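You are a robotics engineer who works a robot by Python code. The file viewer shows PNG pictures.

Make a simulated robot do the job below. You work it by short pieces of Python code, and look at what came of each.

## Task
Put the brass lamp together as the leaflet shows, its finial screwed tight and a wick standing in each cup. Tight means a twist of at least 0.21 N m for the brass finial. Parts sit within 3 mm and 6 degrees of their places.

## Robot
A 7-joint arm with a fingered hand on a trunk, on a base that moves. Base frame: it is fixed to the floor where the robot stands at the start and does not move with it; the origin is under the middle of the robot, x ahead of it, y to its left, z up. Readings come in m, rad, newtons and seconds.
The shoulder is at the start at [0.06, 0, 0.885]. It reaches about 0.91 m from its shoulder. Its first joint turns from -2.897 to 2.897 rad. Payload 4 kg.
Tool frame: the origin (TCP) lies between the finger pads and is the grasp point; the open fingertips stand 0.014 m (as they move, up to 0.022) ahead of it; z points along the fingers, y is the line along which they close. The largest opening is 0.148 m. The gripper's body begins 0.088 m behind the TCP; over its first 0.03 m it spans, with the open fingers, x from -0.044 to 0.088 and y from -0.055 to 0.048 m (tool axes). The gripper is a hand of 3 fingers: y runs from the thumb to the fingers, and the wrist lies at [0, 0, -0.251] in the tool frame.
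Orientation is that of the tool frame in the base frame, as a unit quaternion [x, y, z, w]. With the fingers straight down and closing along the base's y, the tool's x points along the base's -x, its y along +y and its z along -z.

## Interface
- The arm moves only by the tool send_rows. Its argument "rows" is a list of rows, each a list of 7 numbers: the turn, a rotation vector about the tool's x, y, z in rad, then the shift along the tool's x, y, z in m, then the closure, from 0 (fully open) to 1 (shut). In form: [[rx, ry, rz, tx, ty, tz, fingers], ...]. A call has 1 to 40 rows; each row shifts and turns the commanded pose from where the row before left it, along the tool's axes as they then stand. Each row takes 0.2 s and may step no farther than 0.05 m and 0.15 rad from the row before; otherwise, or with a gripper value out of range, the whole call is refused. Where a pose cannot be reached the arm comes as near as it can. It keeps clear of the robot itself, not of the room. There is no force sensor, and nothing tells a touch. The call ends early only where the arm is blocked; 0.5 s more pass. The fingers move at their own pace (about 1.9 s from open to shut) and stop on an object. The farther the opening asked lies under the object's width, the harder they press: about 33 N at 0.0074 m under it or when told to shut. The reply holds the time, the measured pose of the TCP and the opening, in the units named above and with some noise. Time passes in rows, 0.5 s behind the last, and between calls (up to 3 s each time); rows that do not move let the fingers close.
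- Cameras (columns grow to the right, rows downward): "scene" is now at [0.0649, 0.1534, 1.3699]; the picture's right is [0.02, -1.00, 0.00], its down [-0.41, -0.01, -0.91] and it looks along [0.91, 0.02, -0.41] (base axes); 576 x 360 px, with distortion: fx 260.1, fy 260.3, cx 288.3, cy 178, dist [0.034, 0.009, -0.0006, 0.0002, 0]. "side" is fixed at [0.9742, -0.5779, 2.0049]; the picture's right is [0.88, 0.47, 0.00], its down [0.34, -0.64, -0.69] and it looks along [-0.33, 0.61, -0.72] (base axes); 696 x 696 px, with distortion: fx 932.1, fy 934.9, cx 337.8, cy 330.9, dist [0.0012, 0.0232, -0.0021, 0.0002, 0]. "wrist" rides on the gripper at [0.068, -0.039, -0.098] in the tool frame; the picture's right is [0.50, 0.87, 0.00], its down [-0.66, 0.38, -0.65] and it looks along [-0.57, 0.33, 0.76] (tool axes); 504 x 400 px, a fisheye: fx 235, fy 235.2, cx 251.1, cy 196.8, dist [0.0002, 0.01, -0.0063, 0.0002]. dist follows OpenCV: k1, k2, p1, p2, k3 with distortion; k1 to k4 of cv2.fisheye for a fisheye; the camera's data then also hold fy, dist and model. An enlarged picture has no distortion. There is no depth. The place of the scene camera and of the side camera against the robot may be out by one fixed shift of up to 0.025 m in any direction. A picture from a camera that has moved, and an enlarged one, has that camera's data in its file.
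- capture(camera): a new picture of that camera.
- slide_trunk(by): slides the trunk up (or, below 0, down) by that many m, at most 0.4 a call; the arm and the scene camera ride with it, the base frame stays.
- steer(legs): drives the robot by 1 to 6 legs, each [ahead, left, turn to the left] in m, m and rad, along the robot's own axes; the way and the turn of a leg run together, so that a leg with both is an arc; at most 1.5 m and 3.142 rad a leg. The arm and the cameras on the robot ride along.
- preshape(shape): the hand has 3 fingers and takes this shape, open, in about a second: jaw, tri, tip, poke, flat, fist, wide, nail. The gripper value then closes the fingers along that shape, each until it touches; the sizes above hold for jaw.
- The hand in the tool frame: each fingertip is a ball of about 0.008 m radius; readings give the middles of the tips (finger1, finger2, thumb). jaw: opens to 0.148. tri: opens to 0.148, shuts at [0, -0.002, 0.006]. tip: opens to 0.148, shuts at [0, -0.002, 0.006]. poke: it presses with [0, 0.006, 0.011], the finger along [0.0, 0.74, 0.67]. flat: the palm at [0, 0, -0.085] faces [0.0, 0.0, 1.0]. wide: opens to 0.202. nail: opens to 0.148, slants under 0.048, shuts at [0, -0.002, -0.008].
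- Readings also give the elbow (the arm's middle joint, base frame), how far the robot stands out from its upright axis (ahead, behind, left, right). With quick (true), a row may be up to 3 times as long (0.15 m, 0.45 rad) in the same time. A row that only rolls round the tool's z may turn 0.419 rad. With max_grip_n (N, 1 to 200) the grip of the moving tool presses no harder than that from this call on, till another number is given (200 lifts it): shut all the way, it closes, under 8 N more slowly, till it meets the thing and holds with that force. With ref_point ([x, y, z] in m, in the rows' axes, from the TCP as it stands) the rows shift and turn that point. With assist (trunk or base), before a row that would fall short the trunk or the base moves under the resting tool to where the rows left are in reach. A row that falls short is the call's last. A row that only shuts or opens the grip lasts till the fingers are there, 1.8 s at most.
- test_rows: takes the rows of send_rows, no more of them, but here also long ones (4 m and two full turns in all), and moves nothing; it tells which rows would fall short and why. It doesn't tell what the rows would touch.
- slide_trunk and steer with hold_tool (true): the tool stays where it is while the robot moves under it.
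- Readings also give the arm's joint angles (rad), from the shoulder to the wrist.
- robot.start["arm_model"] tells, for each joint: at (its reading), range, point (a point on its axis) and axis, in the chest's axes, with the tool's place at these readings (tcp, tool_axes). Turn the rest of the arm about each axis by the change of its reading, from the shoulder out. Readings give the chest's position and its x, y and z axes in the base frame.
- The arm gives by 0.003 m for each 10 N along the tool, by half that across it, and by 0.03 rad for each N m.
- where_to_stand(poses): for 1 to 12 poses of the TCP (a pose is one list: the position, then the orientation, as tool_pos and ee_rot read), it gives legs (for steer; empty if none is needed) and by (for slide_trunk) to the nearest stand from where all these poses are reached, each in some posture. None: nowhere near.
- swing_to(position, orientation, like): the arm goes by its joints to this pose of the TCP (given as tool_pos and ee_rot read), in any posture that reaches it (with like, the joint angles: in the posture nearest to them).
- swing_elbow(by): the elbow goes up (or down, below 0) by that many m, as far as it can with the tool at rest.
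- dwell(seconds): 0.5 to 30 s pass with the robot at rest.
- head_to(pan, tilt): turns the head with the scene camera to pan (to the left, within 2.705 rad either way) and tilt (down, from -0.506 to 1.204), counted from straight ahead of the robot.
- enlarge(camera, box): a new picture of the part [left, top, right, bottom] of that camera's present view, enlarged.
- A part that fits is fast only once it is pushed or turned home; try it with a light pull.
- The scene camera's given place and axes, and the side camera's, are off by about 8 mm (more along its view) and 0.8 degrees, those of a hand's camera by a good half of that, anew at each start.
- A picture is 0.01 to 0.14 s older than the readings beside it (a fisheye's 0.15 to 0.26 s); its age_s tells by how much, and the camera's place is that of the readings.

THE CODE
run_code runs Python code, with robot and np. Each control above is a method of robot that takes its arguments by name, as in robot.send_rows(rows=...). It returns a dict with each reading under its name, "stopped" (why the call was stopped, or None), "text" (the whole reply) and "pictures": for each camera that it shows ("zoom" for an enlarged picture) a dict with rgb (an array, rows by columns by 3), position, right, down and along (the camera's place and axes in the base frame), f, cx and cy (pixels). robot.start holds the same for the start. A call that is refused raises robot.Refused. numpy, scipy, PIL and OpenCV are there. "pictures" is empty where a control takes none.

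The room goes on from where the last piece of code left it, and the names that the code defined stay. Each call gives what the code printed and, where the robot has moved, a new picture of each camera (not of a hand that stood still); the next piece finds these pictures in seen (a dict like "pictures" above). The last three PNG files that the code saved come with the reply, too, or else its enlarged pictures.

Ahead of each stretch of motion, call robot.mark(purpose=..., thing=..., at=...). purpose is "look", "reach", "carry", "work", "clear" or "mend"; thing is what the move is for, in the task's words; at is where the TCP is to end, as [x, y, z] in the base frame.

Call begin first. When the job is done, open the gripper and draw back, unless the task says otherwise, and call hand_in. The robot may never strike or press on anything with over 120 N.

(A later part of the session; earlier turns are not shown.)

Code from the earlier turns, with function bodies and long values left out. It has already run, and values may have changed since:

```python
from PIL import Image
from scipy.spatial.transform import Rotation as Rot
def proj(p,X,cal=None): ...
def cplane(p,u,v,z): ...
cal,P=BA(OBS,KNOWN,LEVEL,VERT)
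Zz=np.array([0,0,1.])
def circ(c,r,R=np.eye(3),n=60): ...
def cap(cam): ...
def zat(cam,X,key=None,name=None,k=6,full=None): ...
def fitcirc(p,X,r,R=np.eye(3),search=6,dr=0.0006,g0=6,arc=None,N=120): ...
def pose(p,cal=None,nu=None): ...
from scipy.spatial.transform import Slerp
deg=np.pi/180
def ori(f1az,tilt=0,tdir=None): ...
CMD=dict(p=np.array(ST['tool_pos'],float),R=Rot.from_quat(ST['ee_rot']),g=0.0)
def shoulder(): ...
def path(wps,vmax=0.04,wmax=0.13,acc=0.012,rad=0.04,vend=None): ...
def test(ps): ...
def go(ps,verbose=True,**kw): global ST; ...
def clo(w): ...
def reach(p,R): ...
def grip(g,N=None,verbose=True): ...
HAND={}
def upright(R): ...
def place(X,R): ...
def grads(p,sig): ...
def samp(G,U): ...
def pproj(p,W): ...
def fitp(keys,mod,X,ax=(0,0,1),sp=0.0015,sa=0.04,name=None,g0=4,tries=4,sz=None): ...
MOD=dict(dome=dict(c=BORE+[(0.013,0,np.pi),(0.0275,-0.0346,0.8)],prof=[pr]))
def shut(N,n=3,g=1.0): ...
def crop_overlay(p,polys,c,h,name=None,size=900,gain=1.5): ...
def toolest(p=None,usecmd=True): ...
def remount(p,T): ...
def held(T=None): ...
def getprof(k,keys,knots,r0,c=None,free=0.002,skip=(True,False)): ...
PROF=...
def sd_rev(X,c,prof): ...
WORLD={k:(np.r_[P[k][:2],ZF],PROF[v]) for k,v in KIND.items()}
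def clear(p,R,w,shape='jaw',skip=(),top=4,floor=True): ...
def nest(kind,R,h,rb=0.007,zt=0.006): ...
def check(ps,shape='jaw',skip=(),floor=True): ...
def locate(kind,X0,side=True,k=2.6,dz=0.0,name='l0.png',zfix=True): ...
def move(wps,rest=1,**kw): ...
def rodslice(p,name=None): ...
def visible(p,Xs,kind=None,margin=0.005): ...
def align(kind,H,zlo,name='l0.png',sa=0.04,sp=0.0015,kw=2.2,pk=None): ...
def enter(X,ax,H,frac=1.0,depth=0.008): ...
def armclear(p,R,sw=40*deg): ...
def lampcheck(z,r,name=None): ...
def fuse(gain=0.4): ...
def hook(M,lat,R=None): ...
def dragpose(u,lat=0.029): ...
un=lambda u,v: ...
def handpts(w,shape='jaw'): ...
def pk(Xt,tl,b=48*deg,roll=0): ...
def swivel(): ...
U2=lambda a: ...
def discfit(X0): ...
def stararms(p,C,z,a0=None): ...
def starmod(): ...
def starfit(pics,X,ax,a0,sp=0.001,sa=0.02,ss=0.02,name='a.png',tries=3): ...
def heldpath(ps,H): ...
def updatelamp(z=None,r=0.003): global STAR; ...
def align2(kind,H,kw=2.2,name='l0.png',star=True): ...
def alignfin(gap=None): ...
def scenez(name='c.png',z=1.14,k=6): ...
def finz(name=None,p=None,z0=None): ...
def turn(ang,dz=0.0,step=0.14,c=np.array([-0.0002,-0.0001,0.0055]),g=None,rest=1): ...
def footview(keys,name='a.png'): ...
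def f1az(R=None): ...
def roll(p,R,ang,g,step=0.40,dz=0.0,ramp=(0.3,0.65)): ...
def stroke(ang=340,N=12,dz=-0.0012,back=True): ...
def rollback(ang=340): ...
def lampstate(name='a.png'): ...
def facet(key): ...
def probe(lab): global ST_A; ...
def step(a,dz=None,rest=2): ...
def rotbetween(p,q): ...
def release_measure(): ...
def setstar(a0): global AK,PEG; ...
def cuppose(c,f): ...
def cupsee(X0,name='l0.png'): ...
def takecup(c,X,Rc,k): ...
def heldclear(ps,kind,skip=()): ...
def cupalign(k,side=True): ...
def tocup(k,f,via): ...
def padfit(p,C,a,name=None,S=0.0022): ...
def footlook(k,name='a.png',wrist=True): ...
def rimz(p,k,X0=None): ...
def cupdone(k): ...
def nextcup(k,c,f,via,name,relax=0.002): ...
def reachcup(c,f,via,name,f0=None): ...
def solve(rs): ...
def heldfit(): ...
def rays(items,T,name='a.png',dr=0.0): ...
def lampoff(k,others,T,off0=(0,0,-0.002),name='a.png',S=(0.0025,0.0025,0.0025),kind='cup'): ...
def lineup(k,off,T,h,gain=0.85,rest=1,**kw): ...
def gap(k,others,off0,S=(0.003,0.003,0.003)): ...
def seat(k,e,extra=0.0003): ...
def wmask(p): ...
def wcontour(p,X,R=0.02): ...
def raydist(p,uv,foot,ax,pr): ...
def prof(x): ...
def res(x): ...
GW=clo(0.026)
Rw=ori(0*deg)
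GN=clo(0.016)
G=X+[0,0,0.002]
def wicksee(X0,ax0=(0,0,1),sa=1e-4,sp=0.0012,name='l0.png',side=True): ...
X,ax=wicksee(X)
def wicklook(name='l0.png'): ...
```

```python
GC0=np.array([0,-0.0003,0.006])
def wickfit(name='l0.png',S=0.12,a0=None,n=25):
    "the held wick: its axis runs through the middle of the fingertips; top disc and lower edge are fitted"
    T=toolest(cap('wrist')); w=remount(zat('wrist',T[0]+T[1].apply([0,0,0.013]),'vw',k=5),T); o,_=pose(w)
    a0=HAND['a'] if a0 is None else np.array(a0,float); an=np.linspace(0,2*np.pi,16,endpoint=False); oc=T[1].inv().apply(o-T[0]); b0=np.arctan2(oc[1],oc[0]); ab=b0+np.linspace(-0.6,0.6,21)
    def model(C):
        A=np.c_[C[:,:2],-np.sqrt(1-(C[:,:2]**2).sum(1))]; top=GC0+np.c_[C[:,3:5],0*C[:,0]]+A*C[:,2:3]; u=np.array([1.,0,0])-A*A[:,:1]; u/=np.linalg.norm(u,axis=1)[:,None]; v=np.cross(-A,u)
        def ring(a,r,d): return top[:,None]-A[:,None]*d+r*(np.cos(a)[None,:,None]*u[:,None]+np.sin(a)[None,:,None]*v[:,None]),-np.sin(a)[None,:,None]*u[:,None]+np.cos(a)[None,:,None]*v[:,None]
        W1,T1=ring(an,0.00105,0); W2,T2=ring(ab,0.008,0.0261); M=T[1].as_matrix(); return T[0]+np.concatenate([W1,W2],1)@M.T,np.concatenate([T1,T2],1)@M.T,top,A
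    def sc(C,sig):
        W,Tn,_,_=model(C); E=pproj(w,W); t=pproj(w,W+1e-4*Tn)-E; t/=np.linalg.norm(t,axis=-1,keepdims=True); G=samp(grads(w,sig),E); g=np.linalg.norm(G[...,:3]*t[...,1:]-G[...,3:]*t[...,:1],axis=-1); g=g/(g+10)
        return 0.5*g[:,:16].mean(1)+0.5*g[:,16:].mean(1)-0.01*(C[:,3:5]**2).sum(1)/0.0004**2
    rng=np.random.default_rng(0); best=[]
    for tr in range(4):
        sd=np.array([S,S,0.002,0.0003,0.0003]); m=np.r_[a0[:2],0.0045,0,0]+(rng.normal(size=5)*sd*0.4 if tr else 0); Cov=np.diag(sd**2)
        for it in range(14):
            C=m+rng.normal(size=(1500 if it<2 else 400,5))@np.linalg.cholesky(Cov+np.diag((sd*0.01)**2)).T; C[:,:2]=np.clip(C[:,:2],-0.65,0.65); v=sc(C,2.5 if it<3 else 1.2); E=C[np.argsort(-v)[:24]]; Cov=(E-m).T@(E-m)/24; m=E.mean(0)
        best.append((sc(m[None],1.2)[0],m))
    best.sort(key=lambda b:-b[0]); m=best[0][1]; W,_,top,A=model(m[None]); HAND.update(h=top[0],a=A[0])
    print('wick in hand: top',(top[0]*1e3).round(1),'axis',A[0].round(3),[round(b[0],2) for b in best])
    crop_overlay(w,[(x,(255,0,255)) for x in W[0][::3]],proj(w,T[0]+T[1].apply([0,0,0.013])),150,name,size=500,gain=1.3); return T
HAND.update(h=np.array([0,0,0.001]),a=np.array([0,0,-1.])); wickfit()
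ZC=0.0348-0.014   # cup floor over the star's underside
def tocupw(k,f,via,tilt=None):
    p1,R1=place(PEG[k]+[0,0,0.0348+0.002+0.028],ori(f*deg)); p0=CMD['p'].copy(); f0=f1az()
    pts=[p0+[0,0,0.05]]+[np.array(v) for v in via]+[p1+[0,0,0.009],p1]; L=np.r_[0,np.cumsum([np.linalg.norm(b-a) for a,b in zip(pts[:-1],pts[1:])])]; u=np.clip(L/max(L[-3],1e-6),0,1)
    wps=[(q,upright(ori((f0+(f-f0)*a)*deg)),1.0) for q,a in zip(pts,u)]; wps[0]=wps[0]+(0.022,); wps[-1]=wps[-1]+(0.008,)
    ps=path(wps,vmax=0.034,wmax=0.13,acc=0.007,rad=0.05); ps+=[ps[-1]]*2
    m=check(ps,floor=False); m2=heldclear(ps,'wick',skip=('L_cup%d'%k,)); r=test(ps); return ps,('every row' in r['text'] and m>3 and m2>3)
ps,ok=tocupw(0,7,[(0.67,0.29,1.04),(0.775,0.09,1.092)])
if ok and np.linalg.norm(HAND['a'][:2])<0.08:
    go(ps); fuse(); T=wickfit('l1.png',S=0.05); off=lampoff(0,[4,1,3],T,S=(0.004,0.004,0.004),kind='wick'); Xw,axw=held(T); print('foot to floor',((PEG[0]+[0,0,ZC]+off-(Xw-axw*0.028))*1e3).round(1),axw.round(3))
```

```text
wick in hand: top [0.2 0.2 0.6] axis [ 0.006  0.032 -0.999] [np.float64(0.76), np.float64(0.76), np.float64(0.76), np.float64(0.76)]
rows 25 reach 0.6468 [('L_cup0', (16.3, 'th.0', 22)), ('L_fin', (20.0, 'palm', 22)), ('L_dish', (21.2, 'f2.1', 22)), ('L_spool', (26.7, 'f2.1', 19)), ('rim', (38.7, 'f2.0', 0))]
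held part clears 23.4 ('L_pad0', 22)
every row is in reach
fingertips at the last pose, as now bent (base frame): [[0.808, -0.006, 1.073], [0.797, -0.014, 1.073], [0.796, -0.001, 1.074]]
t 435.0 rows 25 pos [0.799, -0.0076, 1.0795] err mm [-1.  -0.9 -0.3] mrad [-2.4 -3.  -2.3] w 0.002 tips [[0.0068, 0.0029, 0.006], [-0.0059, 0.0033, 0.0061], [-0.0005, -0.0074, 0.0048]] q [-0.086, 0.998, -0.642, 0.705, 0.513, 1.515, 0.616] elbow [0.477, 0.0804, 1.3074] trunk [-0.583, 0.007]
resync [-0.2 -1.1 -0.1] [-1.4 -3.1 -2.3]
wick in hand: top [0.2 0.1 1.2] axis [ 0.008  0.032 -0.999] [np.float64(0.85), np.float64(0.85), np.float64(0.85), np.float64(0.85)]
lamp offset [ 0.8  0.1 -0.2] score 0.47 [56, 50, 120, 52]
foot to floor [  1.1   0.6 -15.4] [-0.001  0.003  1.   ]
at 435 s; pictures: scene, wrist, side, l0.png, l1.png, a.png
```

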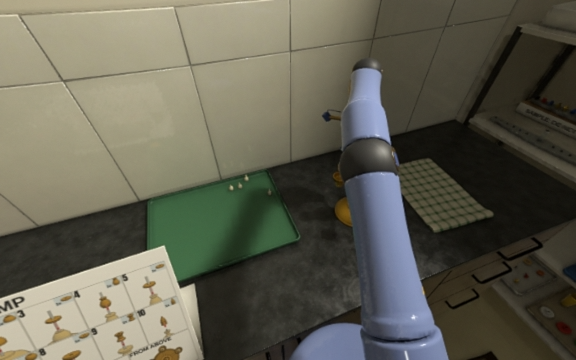

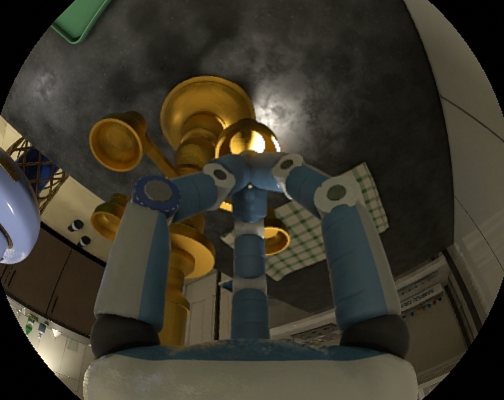

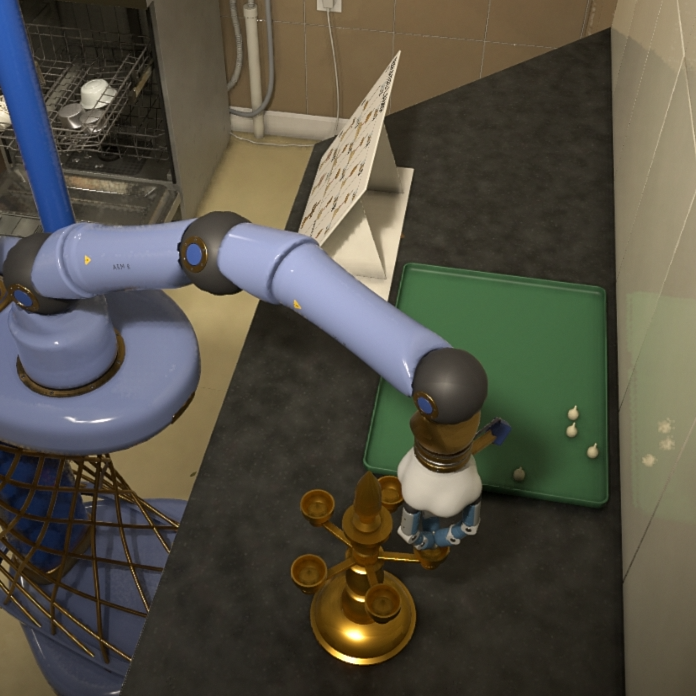

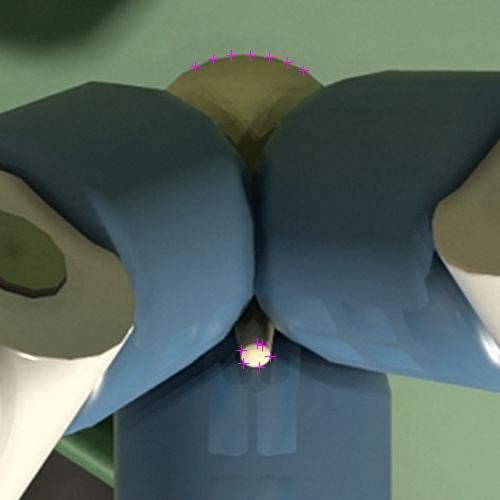

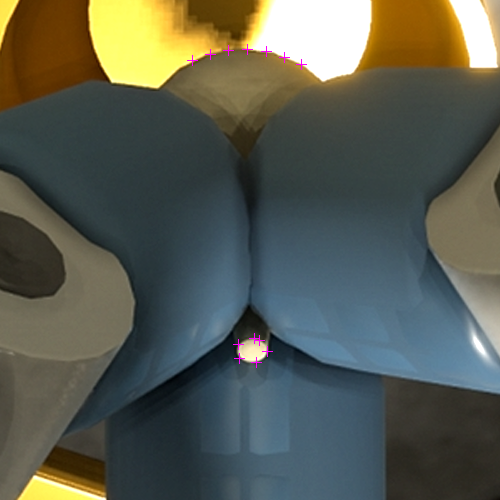

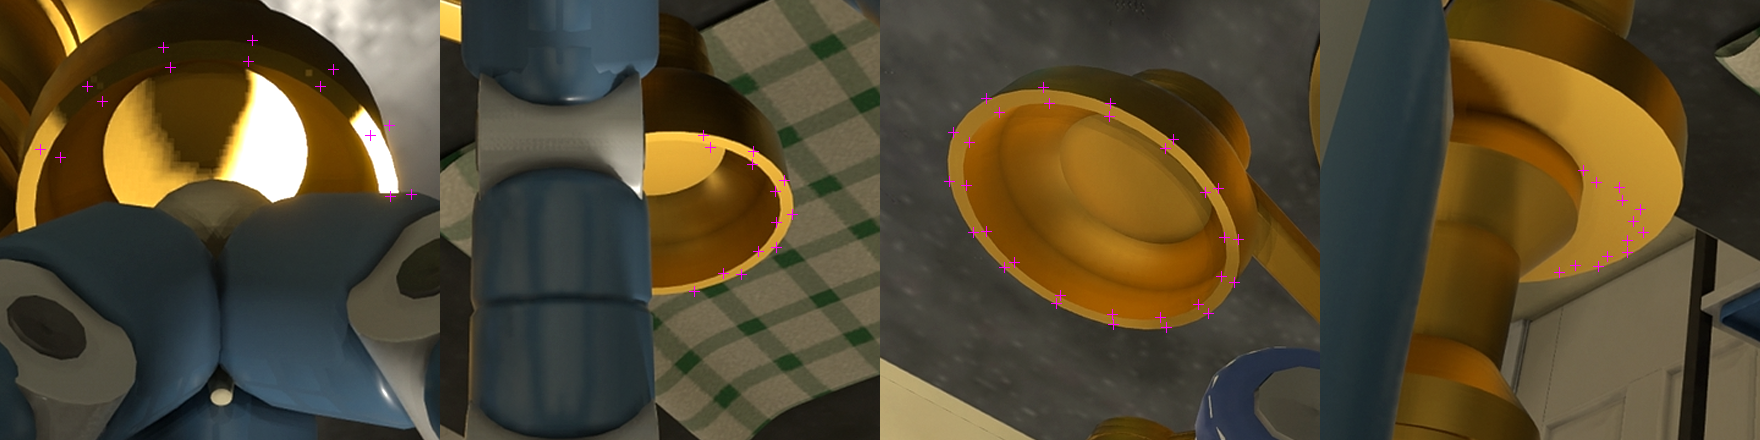

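```python
def cupxy(k,T,off,name='a.png',S=0.003):
    C=PEG[k]+[0,0,0.0348]+off; w=remount(zat('wrist',C-[0,0,0.004],'vk',k=3.6),T); an=np.linspace(-np.pi,np.pi,90,endpoint=False); o,_=pose(w)
    W=C+np.vstack([np.c_[r*np.cos(an),r*np.sin(an),dz+0*an] for r,dz in((0.0209,0),(0.0187,0),(0.0118,-0.014))]); Tn=np.vstack([np.c_[-np.sin(an),np.cos(an),0*an]]*3)
    v=visible(w,W,'wick',margin=0.002); u=(C[2]-o[2])/(W[:,2]-o[2]); v[180:]&=(np.linalg.norm((o+(W-o)*u[:,None]-C)[:,:2],axis=1)<0.018)[180:]; W,Tn=W[v],Tn[v]
    D=np.stack(np.meshgrid(np.arange(-S,S,0.0001),np.arange(-S,S,0.0001),[0]),-1).reshape(-1,1,3)
    E=pproj(w,W+D); t=pproj(w,W+D+1e-4*Tn)-E; t/=np.linalg.norm(t,axis=-1,keepdims=True); G=samp(grads(w,1.2),E); g=np.linalg.norm(G[...,:3]*t[...,1:]-G[...,3:]*t[...,:1],axis=-1); sc=(g/(g+8)).mean(1); d=D[sc.argmax(),0]
    crop_overlay(w,[(x,(255,0,255)) for x in (W+d)[::3]],proj(w,C-[0,0,0.004]),200,name,size=600,gain=1.2)
    Xw,axw=held(T); e=PEG[k]+[0,0,ZC]+off+d-(Xw-axw*0.028); print('cup',k,'shift',(d*1e3).round(1),'score',round(sc.max(),2),len(W),'foot to floor',(e*1e3).round(1),'axis',axw[:2].round(3)); return e
off=lampoff(4,[1],T,off0=off,S=(0.003,0.003,0.003),kind='wick',name='b.png'); e=cupxy(0,T,off)
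```

```text
lamp offset [ 0.8  0.1 -0.3] score 0.78 [52, 120]
cup 0 shift [-1.2  0.5  0. ] score 0.7 124 foot to floor [ -0.1   1.1 -15.5] axis [-0.001  0.003]
at 435 s; pictures: b.png, a.png
```

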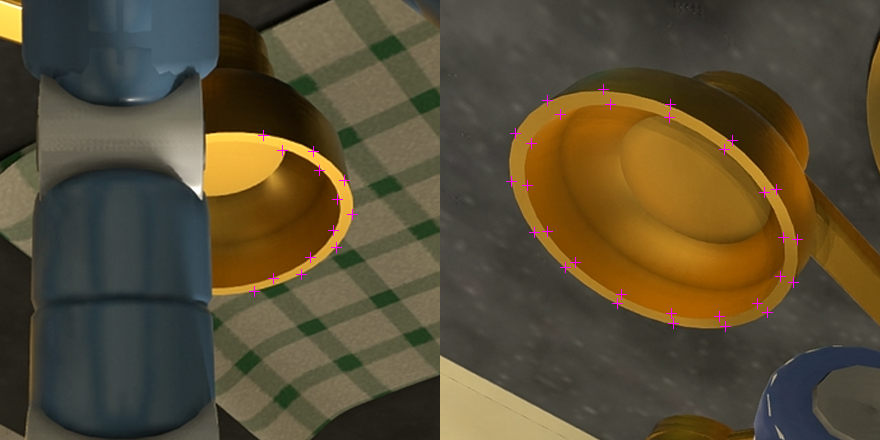

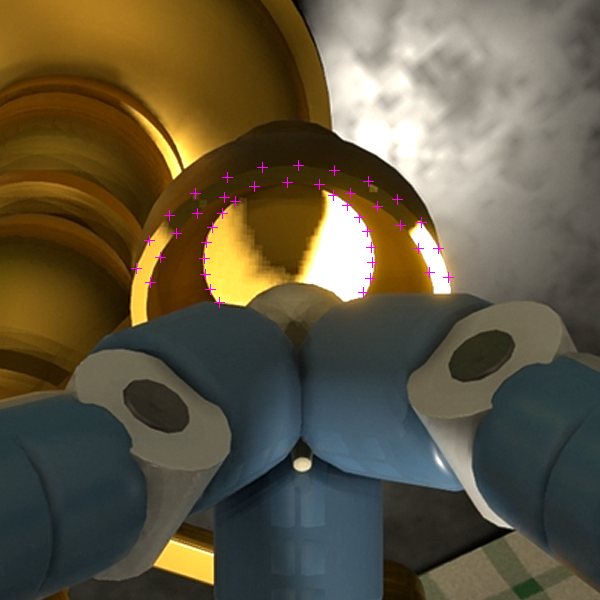

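```python
move([(CMD['p']+[e[0]*0.8,e[1]*0.8,e[2]+0.003],CMD['R'],1.0)],vmax=0.005,acc=0.003,rest=1)
T=wickfit('l1.png',S=0.04); off=lampoff(4,[1],T,off0=off,S=(0.003,0.003,0.003),kind='wick',name='b.png'); e=cupxy(0,T,off)
```

```text
t 436.3 rows 5 pos [0.7999, -0.0062, 1.068] err mm [0.  0.1 0.8] mrad [-2.2 -2.4 -1.8] w 0.002 tips [[0.0068, 0.0029, 0.006], [-0.0059, 0.0033, 0.0061], [-0.0005, -0.0074, 0.0048]] q [-0.096, 1.002, -0.639, 0.74, 0.513, 1.48, 0.613] elbow [0.4791, 0.0875, 1.3053] trunk [-0.583, 0.007]
wick in hand: top [-0.1  0.3  1.6] axis [-0.036  0.124 -0.992] [np.float64(0.65), np.float64(0.65), np.float64(0.65), np.float64(0.65)]
lamp offset [ 0.8 -0.2 -1. ] score 0.74 [54, 120]
cup 0 shift [-1.2  0.5  0. ] score 0.6 71 foot to floor [ 0.  -2.5 -3.9] axis [ 0.019 -0.097]
at 436 s; pictures: scene, wrist, side, l1.png, b.png, a.png
```

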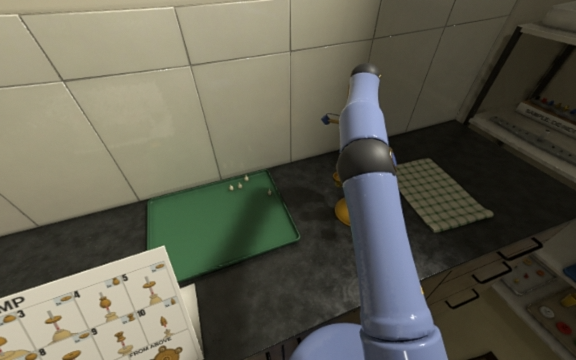

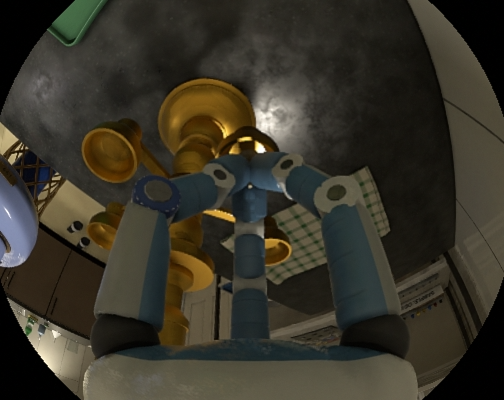

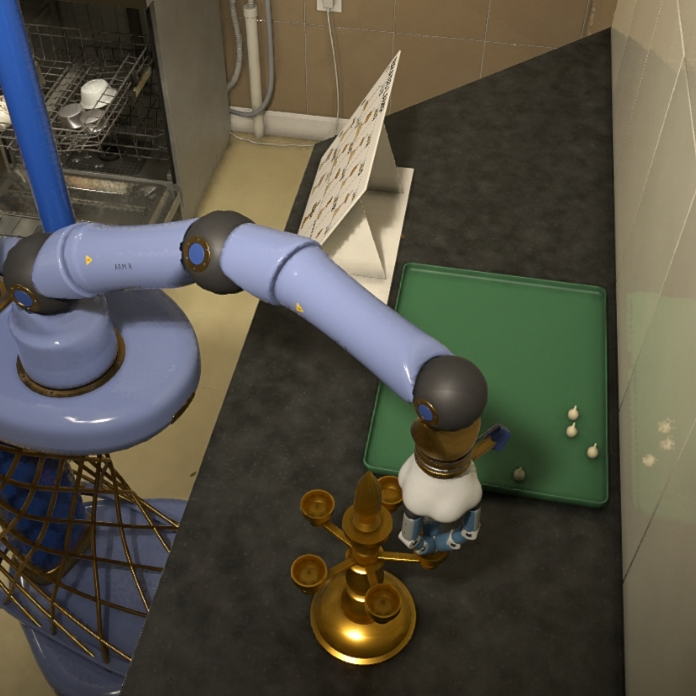

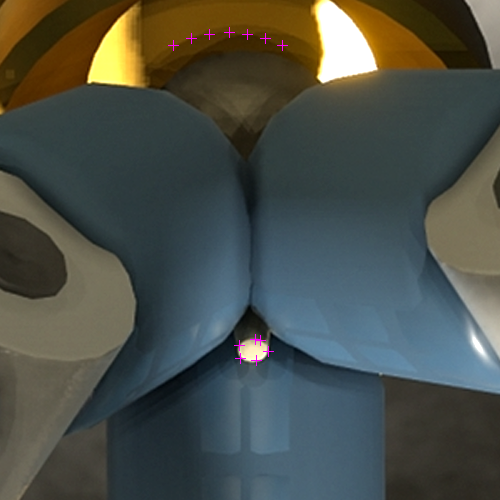

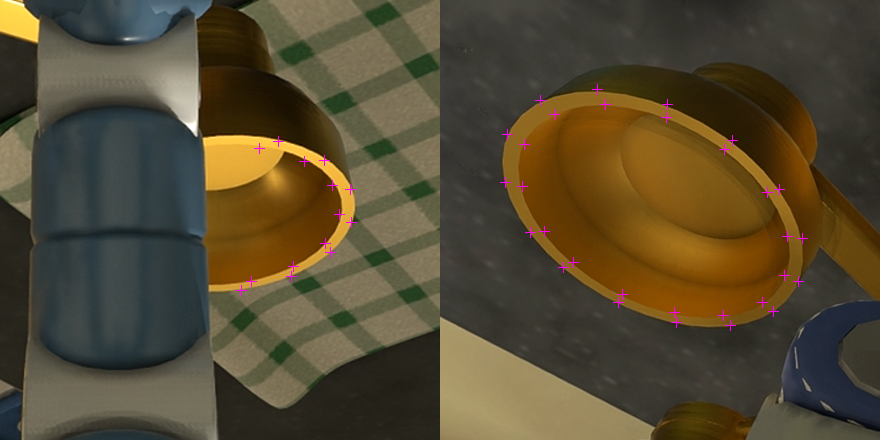

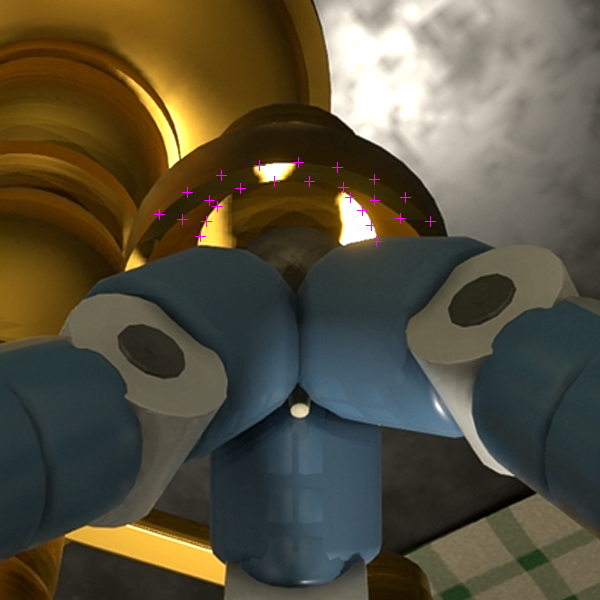

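```python
HAND.update(h=np.array([0.0002,0.0001,0.0013]),a=np.array([0.008,0.032,-0.9995])); e=cupxy(0,T,off)
p0=CMD['p'].copy(); d=np.r_[e[:2]*0.6,0]; z=e[2]-0.0001
go([(p0+d+[0,0,z*u],CMD['R'],1.0) for u in (0.45,0.85,1,1)])
T=toolest(cap('wrist')); off=lampoff(4,[1],T,off0=off,S=(0.002,0.002,0.002),kind='wick',name='b.png'); e=cupxy(0,T,off)
X0=T[0]+T[1].apply([0,0,0.013]); w=remount(zat('wrist',X0,'vw',k=5),T); crop_overlay(w,[],proj(w,X0),150,'l1.png',size=500,gain=1.8)
if e[2]>-0.0009 and np.linalg.norm(e[:2])<0.0016:
    robot.mark(purpose="clear", thing="wick (step 12)", at=[float(a) for a in CMD['p']+[0,0,0.025]]); grip(clo(0.010))
    w=remount(zat('wrist',X0,'vw',k=5),T); Image.fromarray(np.hstack([np.array(Image.open('l1.png')),crop_overlay(w,[],proj(w,X0),150,size=500,gain=1.8)])).save('l1.png')
```

```text
cup 0 shift [-1.3  0.6  0. ] score 0.6 71 foot to floor [-0.8  0.  -4.1] axis [-0.001  0.003]
t 437.4 rows 4 pos [0.801, -0.0051, 1.0627] err mm [ 1.6  1.2 -0.3] mrad [-2.2 -2.4 -1.8] w 0.0024 tips [[0.0062, 0.0035, 0.0057], [-0.0069, 0.0038, 0.0058], [-0.0005, -0.0074, 0.0048]] q [-0.103, 0.998, -0.639, 0.761, 0.511, 1.464, 0.607] elbow [0.4792, 0.0865, 1.3018] trunk [-0.583, 0.007]
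lamp offset [ 0.8  0.8 -1.1] score 0.72 [52, 120]
cup 0 shift [-1.2  0.6  0. ] score 0.61 53 foot to floor [0.1 0.2 0.3] axis [-0.001  0.003]
t 438.7 rows 1 pos [0.801, -0.0052, 1.0628] err mm [ 1.6  1.1 -0.2] mrad [-2.2 -2.4 -1.8] w 0.01 tips [[0.011, 0.0058, 0.0063], [-0.011, 0.0061, 0.0059], [0.0006, -0.0135, 0.0052]] q [-0.103, 0.998, -0.639, 0.761, 0.511, 1.464, 0.607] elbow [0.4792, 0.0865, 1.3018] trunk [-0.583, 0.007]
at 439 s; pictures: scene, wrist, side, b.png, a.png, l1.png
```

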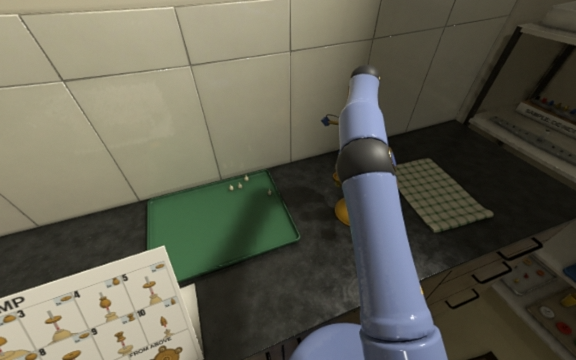

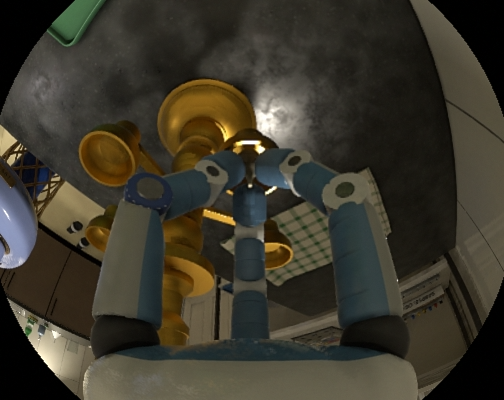

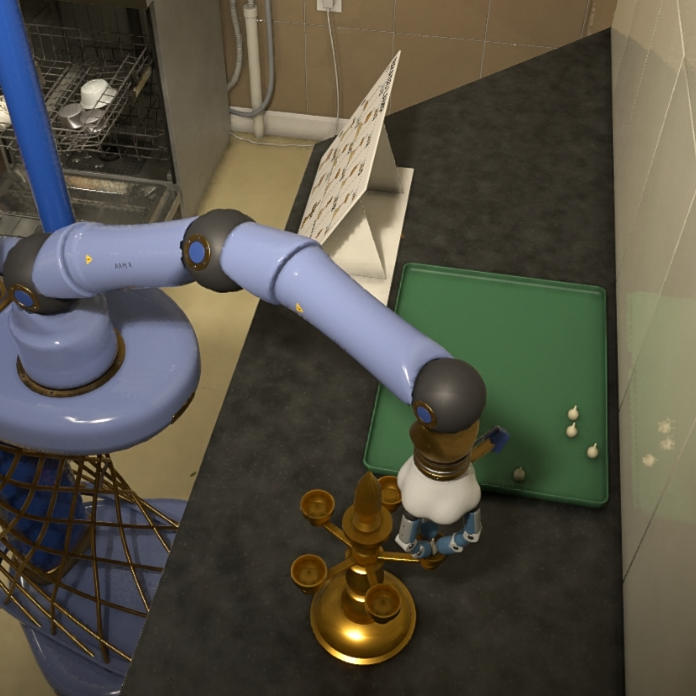

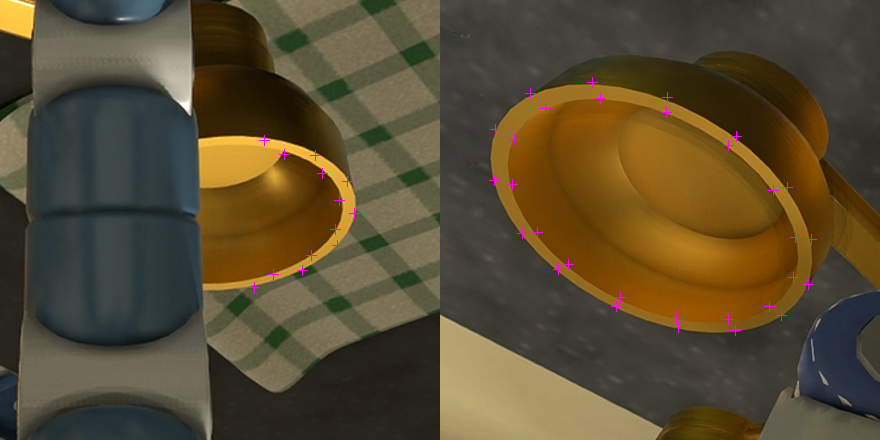

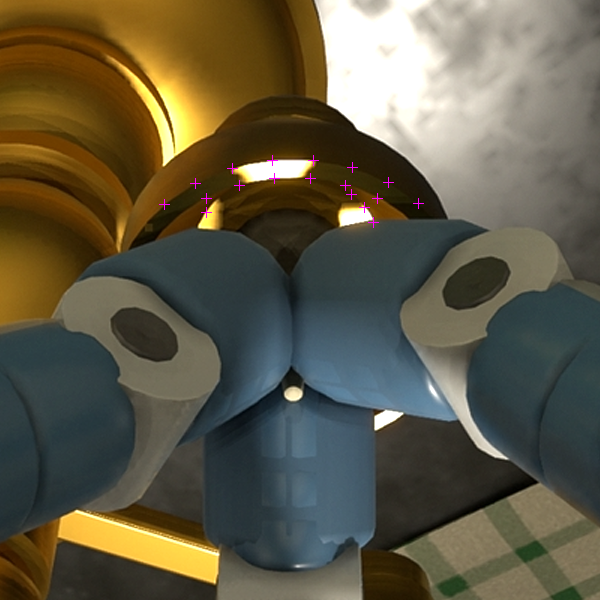

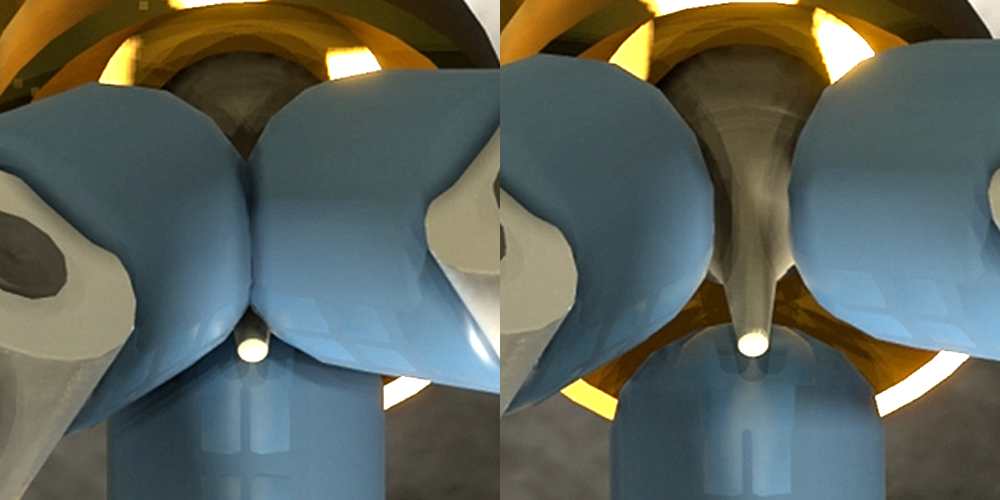

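```python
def wickpose(n,X=None,f=None,h=0.0233,lim=0.655):
    X=P[n] if X is None else X; d=P[n]-shoulder(); a=np.arctan2(d[1],d[0])
    for t in np.arange(0,40,0.5):
        R=ori(a if f is None else f*deg,t*deg,a); G=P[n]-[0,0,0.028-h]-R.apply([0,0,0.006])
        if reach(G,R)<=lim: break
    print(n,'azimuth',round(a/deg,1),'tilt',t); return X-[0,0,0.028-h]-R.apply([0,0,0.006]),R
def wickdone(k): WORLD['L_wick%d'%k]=(PEG[k]+[0,0,ZC],PROF['wick'])
def wickcheck(ks,name='c.png'):
    ims=[]
    for k in ks:
        s=zat('side',PEG[k]+[0,0,0.033],'vs',k=6); X0=PEG[k]+[0,0,0.0348]; c,rr,sc,E=fitcirc(s,X0,0.021,search=12,dr=0); C=cplane(s,*c,X0[2]); top=C+[0,0,0.014]
        X,ax=fitp([s],MOD['wick'],top,sa=1e-4,sp=0.001,sz=1e-5,tries=2,name='t.png'); o,_=pose(s); X=o+(X-o)*(top[2]-o[2])/(X[2]-o[2]); print('wick',k,'off the cup centre, mm',((X-top)*1e3).round(1),'lean',ax[:2].round(3))
        ims.append(crop_overlay(s,[(top,(255,0,255))],proj(s,C-[0,0,0.002]),np.ptp(proj(s,circ(C,0.026))[:,0])/2,size=400,gain=1.4))
    Image.fromarray(np.hstack(ims)).save(name)
def reachwick(n,k,via,back=0.015,**kw):
    wickdone(k); G,R=wickpose(n,**kw); p0=CMD['p'].copy(); R0=CMD['R']; ax=R.apply([0,0,-1]); sl=Slerp([0,1],Rot.concatenate([R0,R]))
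    pts=[p0+[0,0,0.024]]+[np.array(v) for v in via]+[G+ax*0.04+[0,0,0.02],G+ax*back]; L=np.r_[0,np.cumsum([np.linalg.norm(b-a) for a,b in zip(pts[:-1],pts[1:])])]; u=np.clip((L-L[1]*0.7)/(L[-2]-L[1]*0.7),0,1)
    wps=[(p0+[0,0,0.007],R0,CMD['g'],0.008)]+[(q,sl(a),GW) for q,a in zip(pts,u)]; wps[1]=wps[1]+(0.014,)
    ps=path(wps,vmax=0.04,wmax=0.14,acc=0.008,rad=0.05); ps+=[ps[-1]]*2
    m=check(ps[2:]); print(clear(G,R,0.016,top=5)); r=test(ps+[(G,R,GW)])
    return ps,G,R,('every row' in r['text'] and m>2.5)
def wickhover(n):
    fuse(); w=zat('wrist',P[n]-[0,0,0.014],'vw',k=5); T=(CMD['p']+[0,0,-0.0005],CMD['R']); w=remount(w,T)
    X,ax=fitp([w],MOD['wick'],P[n]-[0,0,0.001],sa=1e-4,sp=0.002,tries=3,name='l0.png'); print('seen - map',((X-P[n])*1e3).round(1)); return X
ps,G,Rw,ok=reachwick('w4',0,[(0.802,0.06,1.085)])
if ok:
    robot.mark(purpose="reach", thing="wick (step 12)", at=list(map(float,G))); go(ps); X=wickhover('w4'); wickcheck([0])
```

```text
w4 azimuth 16.3 tilt 6.5
rows 15 reach 0.6526 [('L_wick0', (13.3, 'f2.0', 1)), ('w4', (14.1, 'f1.0', 12)), ('rim', (18.3, 'f2.0', 12)), ('L_dish', (18.4, 'f2.1', 0)), ('L_cup0', (23.1, 'f2.0', 1))]
[('w4', 5.5, 'th.0'), ('rim', 7.3, 'f2.0'), ('floor', 14.4, 'f2.0'), ('w3', 85.4, 'f1.1'), ('wall', 92.1, 'f1.1')]
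every row is in reach
fingertips at the last pose, as now bent (base frame): [[0.848, 0.271, 0.888], [0.833, 0.255, 0.886], [0.826, 0.276, 0.886]]
t 442.2 rows 17 pos [0.8338, 0.2676, 0.9066] err mm [ 0.5  1.5 -1.3] mrad [-1.3  2.3 -3.2] w 0.0272 tips [[0.0176, 0.0103, 0.0062], [-0.0183, 0.011, 0.0061], [0.0002, -0.0203, 0.006]] q [-0.426, 1.319, -0.545, 0.565, 0.559, 1.225, 0.897] elbow [0.4911, 0.1963, 1.2007] trunk [-0.583, 0.007]
resync [ 1.   1.5 -0.2] [-0.   2.4 -1.4]
fit [0.8353 0.265  0.8908] [-0.002  0.005  1.   ] [0.712, 0.708, 0.708]
seen - map [-0.3 -1.7 -1. ]
fit [ 0.8    -0.0056  1.0622] [-0.001 -0.014  1.   ] [0.832, 0.832]
wick 0 off the cup centre, mm [0.2 0.5 0. ] lean [-0.001 -0.014]
at 442 s; pictures: scene, wrist, side, l0.png, t.png, c.png
```

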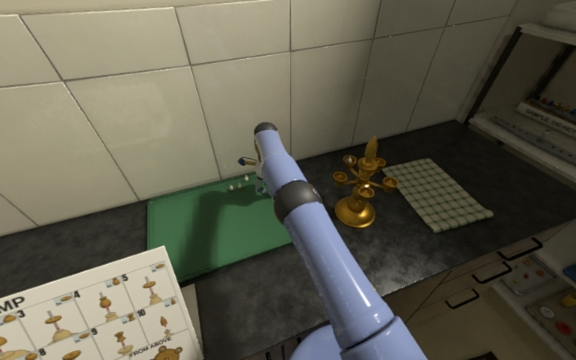

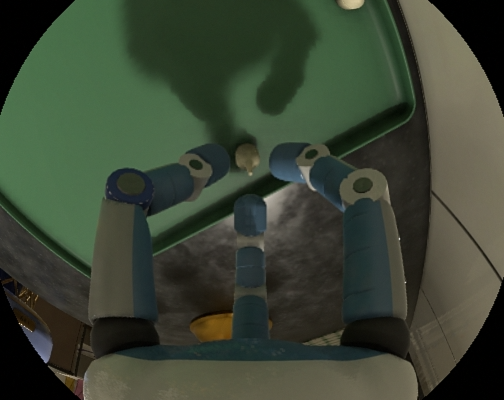

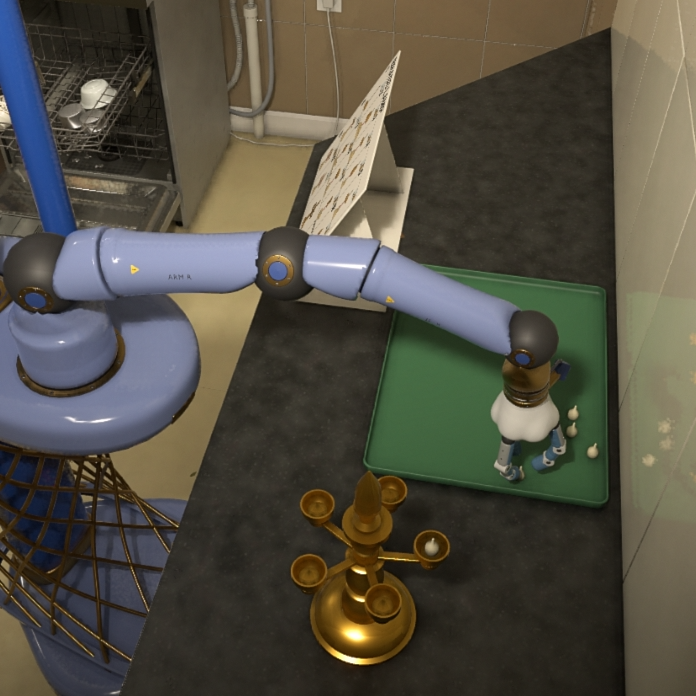

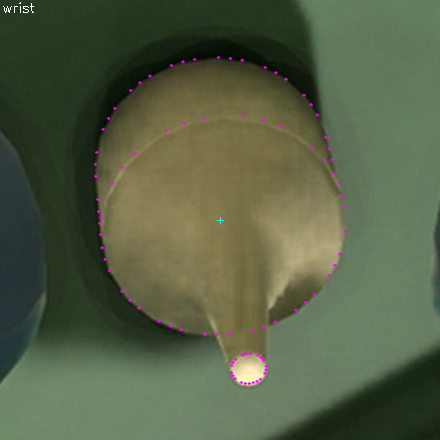

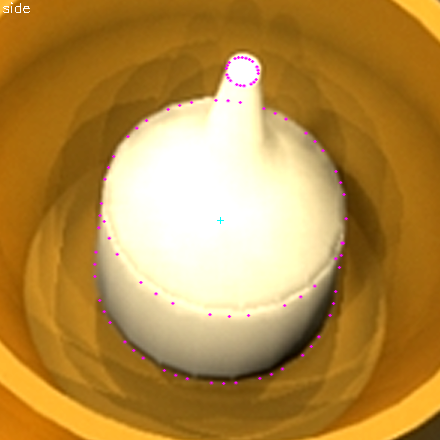

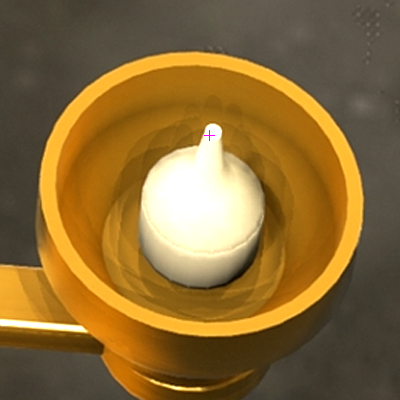

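```python
def wickdown(n,X,**kw):
    G,R=wickpose(n,X,**kw); move([(G,R,GN)],vmax=0.006,acc=0.004,rest=2); X2,_=wicksee(X,sp=0.0008)
    d=(X2-[0,0,0.028-kw.get('h',0.0233)])-(CMD['p']+[0,0,-0.0005]+CMD['R'].apply([0,0,0.006])); print('grip point off by mm',(d*1e3).round(1)); return X2,d
def wicktake(n,k,N=5):
    shut(N,n=2); del WORLD[n]; robot.mark(purpose="carry", thing="wick (step 12)", at=[float(a) for a in PEG[k]+[0,0,0.05]])
    move([(CMD['p']+[0,0,0.012]+CMD['R'].apply([0,0,-0.008]),CMD['R'],1.0)],vmax=0.007,acc=0.004,rest=1)
X2,d=wickdown('w4',X+[0,0,0.0003])
if np.linalg.norm(d[:2])<0.0016 and abs(d[2])<0.0016:
    wicktake('w4',4); HAND.update(h=np.array([0,0,0.001]),a=CMD['R'].inv().apply(Zz)*0.5+np.array([0,0,-0.5])); T=wickfit('l1.png'); print('world axis',held(T)[1].round(3))
```

```text
w4 azimuth 16.3 tilt 6.5
t 443.7 rows 6 pos [0.8335, 0.2659, 0.8924] err mm [-1.2  1.1  0. ] mrad [-1.3  2.3 -3.1] w 0.0146 tips [[0.014, 0.0078, 0.0057], [-0.013, 0.0076, 0.0059], [0.0002, -0.0158, 0.0057]] q [-0.422, 1.337, -0.538, 0.574, 0.56, 1.199, 0.89] elbow [0.4922, 0.1989, 1.1967] trunk [-0.583, 0.007]
fit [0.836  0.265  0.8891] [-0.001 -0.001  1.   ] [0.65, 0.65, 0.65]
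top in tool [0.7 0.7 2.9] axis in tool [ 0.097  0.056 -0.994]
grip point off by mm [ 0.7 -0.  -1.5]
t 444.9 rows 2 pos [0.8334, 0.2658, 0.8926] err mm [-1.3  1.   0.2] mrad [-1.3  2.3 -3.1] w 0.0002 tips [[0.0061, 0.0028, 0.0057], [-0.0074, 0.0044, 0.0064], [-0.0005, -0.0076, 0.006]] q [-0.422, 1.337, -0.538, 0.574, 0.56, 1.199, 0.89] elbow [0.4922, 0.1989, 1.1967] trunk [-0.583, 0.007]
t 446.0 rows 5 pos [0.8336, 0.265, 0.9116] err mm [-0.2  0.4 -0.7] mrad [-1.3  2.3 -3.1] w 0.0013 tips [[0.0071, 0.0029, 0.0057], [-0.0074, 0.0044, 0.0064], [-0.0005, -0.0076, 0.006]] q [-0.426, 1.302, -0.539, 0.586, 0.553, 1.222, 0.89] elbow [0.4902, 0.1955, 1.2062] trunk [-0.583, 0.007]
wick in hand: top [0.2 0.  1.3] axis [ 0.015  0.04  -0.999] [np.float64(0.67), np.float64(0.67), np.float64(0.67), np.float64(0.67)]
world axis [-0.068 -0.048  0.997]
at 446 s; pictures: scene, wrist, side, l0.png, l1.png
```

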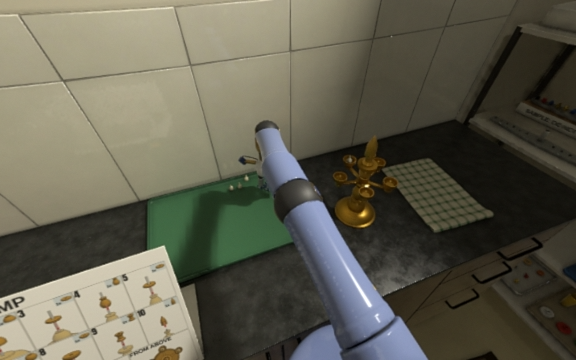

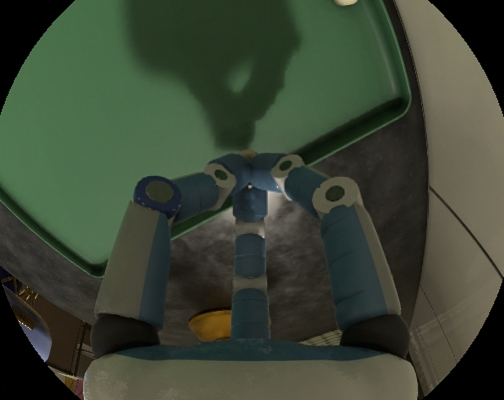

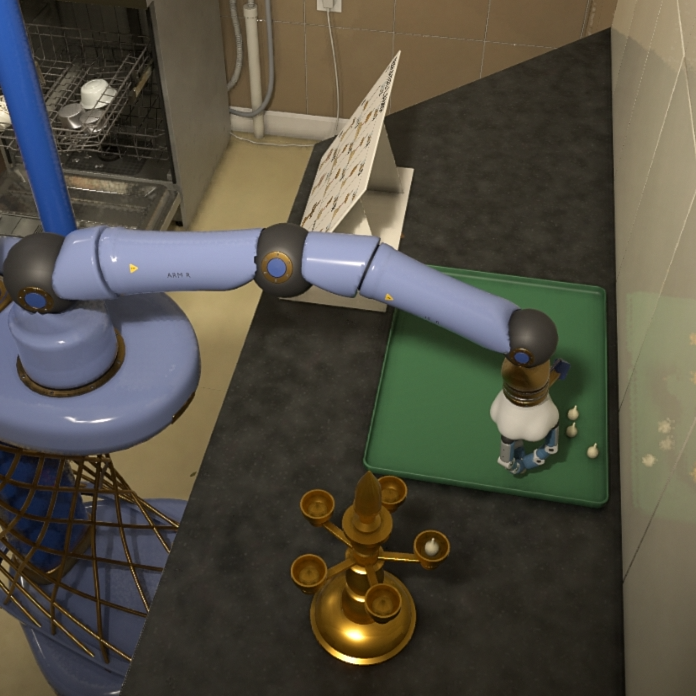

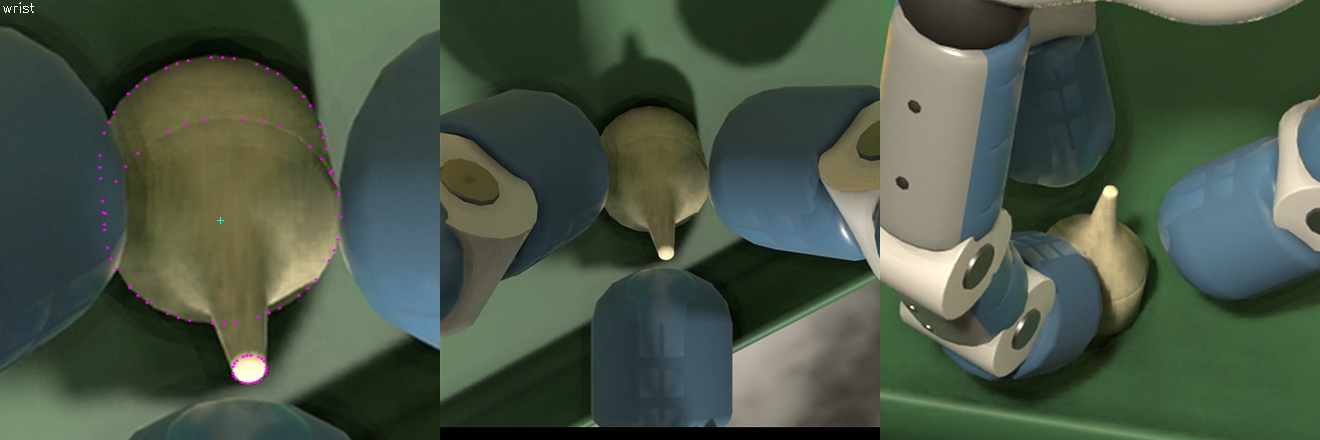

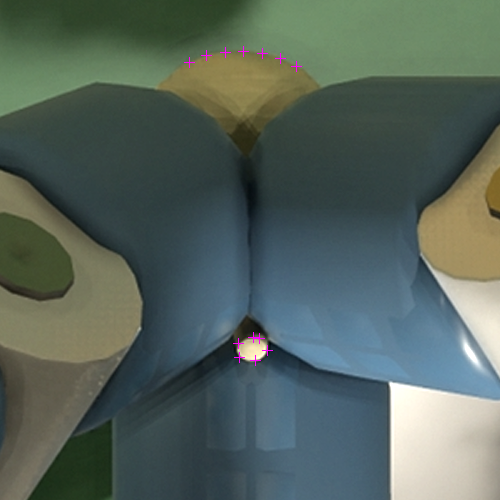

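```python
def tocupw(k,f,via,uend=-3):
    p1,R1=place(PEG[k]+[0,0,0.0348+0.002+0.028],ori(f*deg)); p0=CMD['p'].copy(); f0=f1az(); R0=CMD['R']
    t0=(R0*ori(f0*deg).inv()).as_rotvec(); t1=(R1*ori(f*deg).inv()).as_rotvec()
    pts=[p0+[0,0,0.03]+R0.apply([0,0,-0.02])]+[np.array(v) for v in via]+[p1+[0,0,0.009],p1]; L=np.r_[0,np.cumsum([np.linalg.norm(b-a) for a,b in zip(pts[:-1],pts[1:])])]; u=np.clip(L/max(L[-3],1e-6),0,1); ut=np.clip(L/max(L[uend],1e-6),0,1)
    wps=[(q,Rot.from_rotvec(t0*(1-b)+t1*b)*ori((f0+(f-f0)*a)*deg),1.0) for q,a,b in zip(pts,u,ut)]; wps[0]=wps[0]+(0.022,); wps[-1]=wps[-1]+(0.008,)
    ps=path(wps,vmax=0.036,wmax=0.13,acc=0.007,rad=0.05); ps+=[ps[-1]]*2
    m=check(ps,floor=False); m2=heldclear(ps,'wick',skip=('L_cup%d'%k,)); r=test(ps); return ps,('every row' in r['text'] and m>5 and m2>5)
def wickgap(k,others,off0=(0,0,-0.001),fit=True):
    T=wickfit('l1.png',S=0.03) if fit else toolest(cap('wrist'))
    off=lampoff(others[0],others[1:],T,off0=off0,S=(0.0035,0.0035,0.0035),kind='wick',name='b.png'); return cupxy(k,T,off),off
ps,ok=tocupw(4,-65,[(0.745,0.20,1.03),(0.615,0.08,1.10),(0.59,-0.08,1.105),(0.68,-0.19,1.102),(0.762,-0.15,1.092)],uend=2)
if ok: go(ps); fuse(); e,off=wickgap(4,[3,0])
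```

```text
rows 31 reach 0.6526 [('L_cup4', (17.0, 'th.0', 28)), ('L_fin', (19.7, 'palm', 28)), ('L_dish', (21.5, 'f2.1', 28)), ('L_spool', (29.8, 'f2.2', 28)), ('rim', (32.3, 'f2.0', 0))]
held part clears 23.4 ('L_pad4', 28)
every row is in reach
fingertips at the last pose, as now bent (base frame): [[0.783, -0.102, 1.074], [0.771, -0.095, 1.074], [0.783, -0.089, 1.074]]
t 452.3 rows 31 pos [0.7786, -0.0956, 1.081] err mm [0.  0.1 0.5] mrad [ 0.1  4.7 -3. ] w 0.001 tips [[0.0071, 0.0029, 0.0057], [-0.0074, 0.0044, 0.0064], [0.0002, -0.0073, 0.005]] q [0.016, 1.08, -0.885, 0.625, 0.709, 1.618, 1.698] elbow [0.4897, 0.0429, 1.2891] trunk [-0.583, 0.007]
resync [ 0.9 -0.3  0.1] [-0.5  3.6 -2.9]
wick in hand: top [0.3 0.4 1.7] axis [-0.001  0.028 -1.   ] [np.float64(0.71), np.float64(0.71), np.float64(0.71), np.float64(0.71)]
lamp offset [-0.8 -0.4 -1.4] score 0.72 [48, 120]
cup 4 shift [ 1.2 -0.6  0. ] score 0.57 119 foot to floor [ -0.3  -0.2 -17. ] axis [-0.004  0.02 ]
at 452 s; pictures: scene, wrist, side, l1.png, b.png, a.png
```

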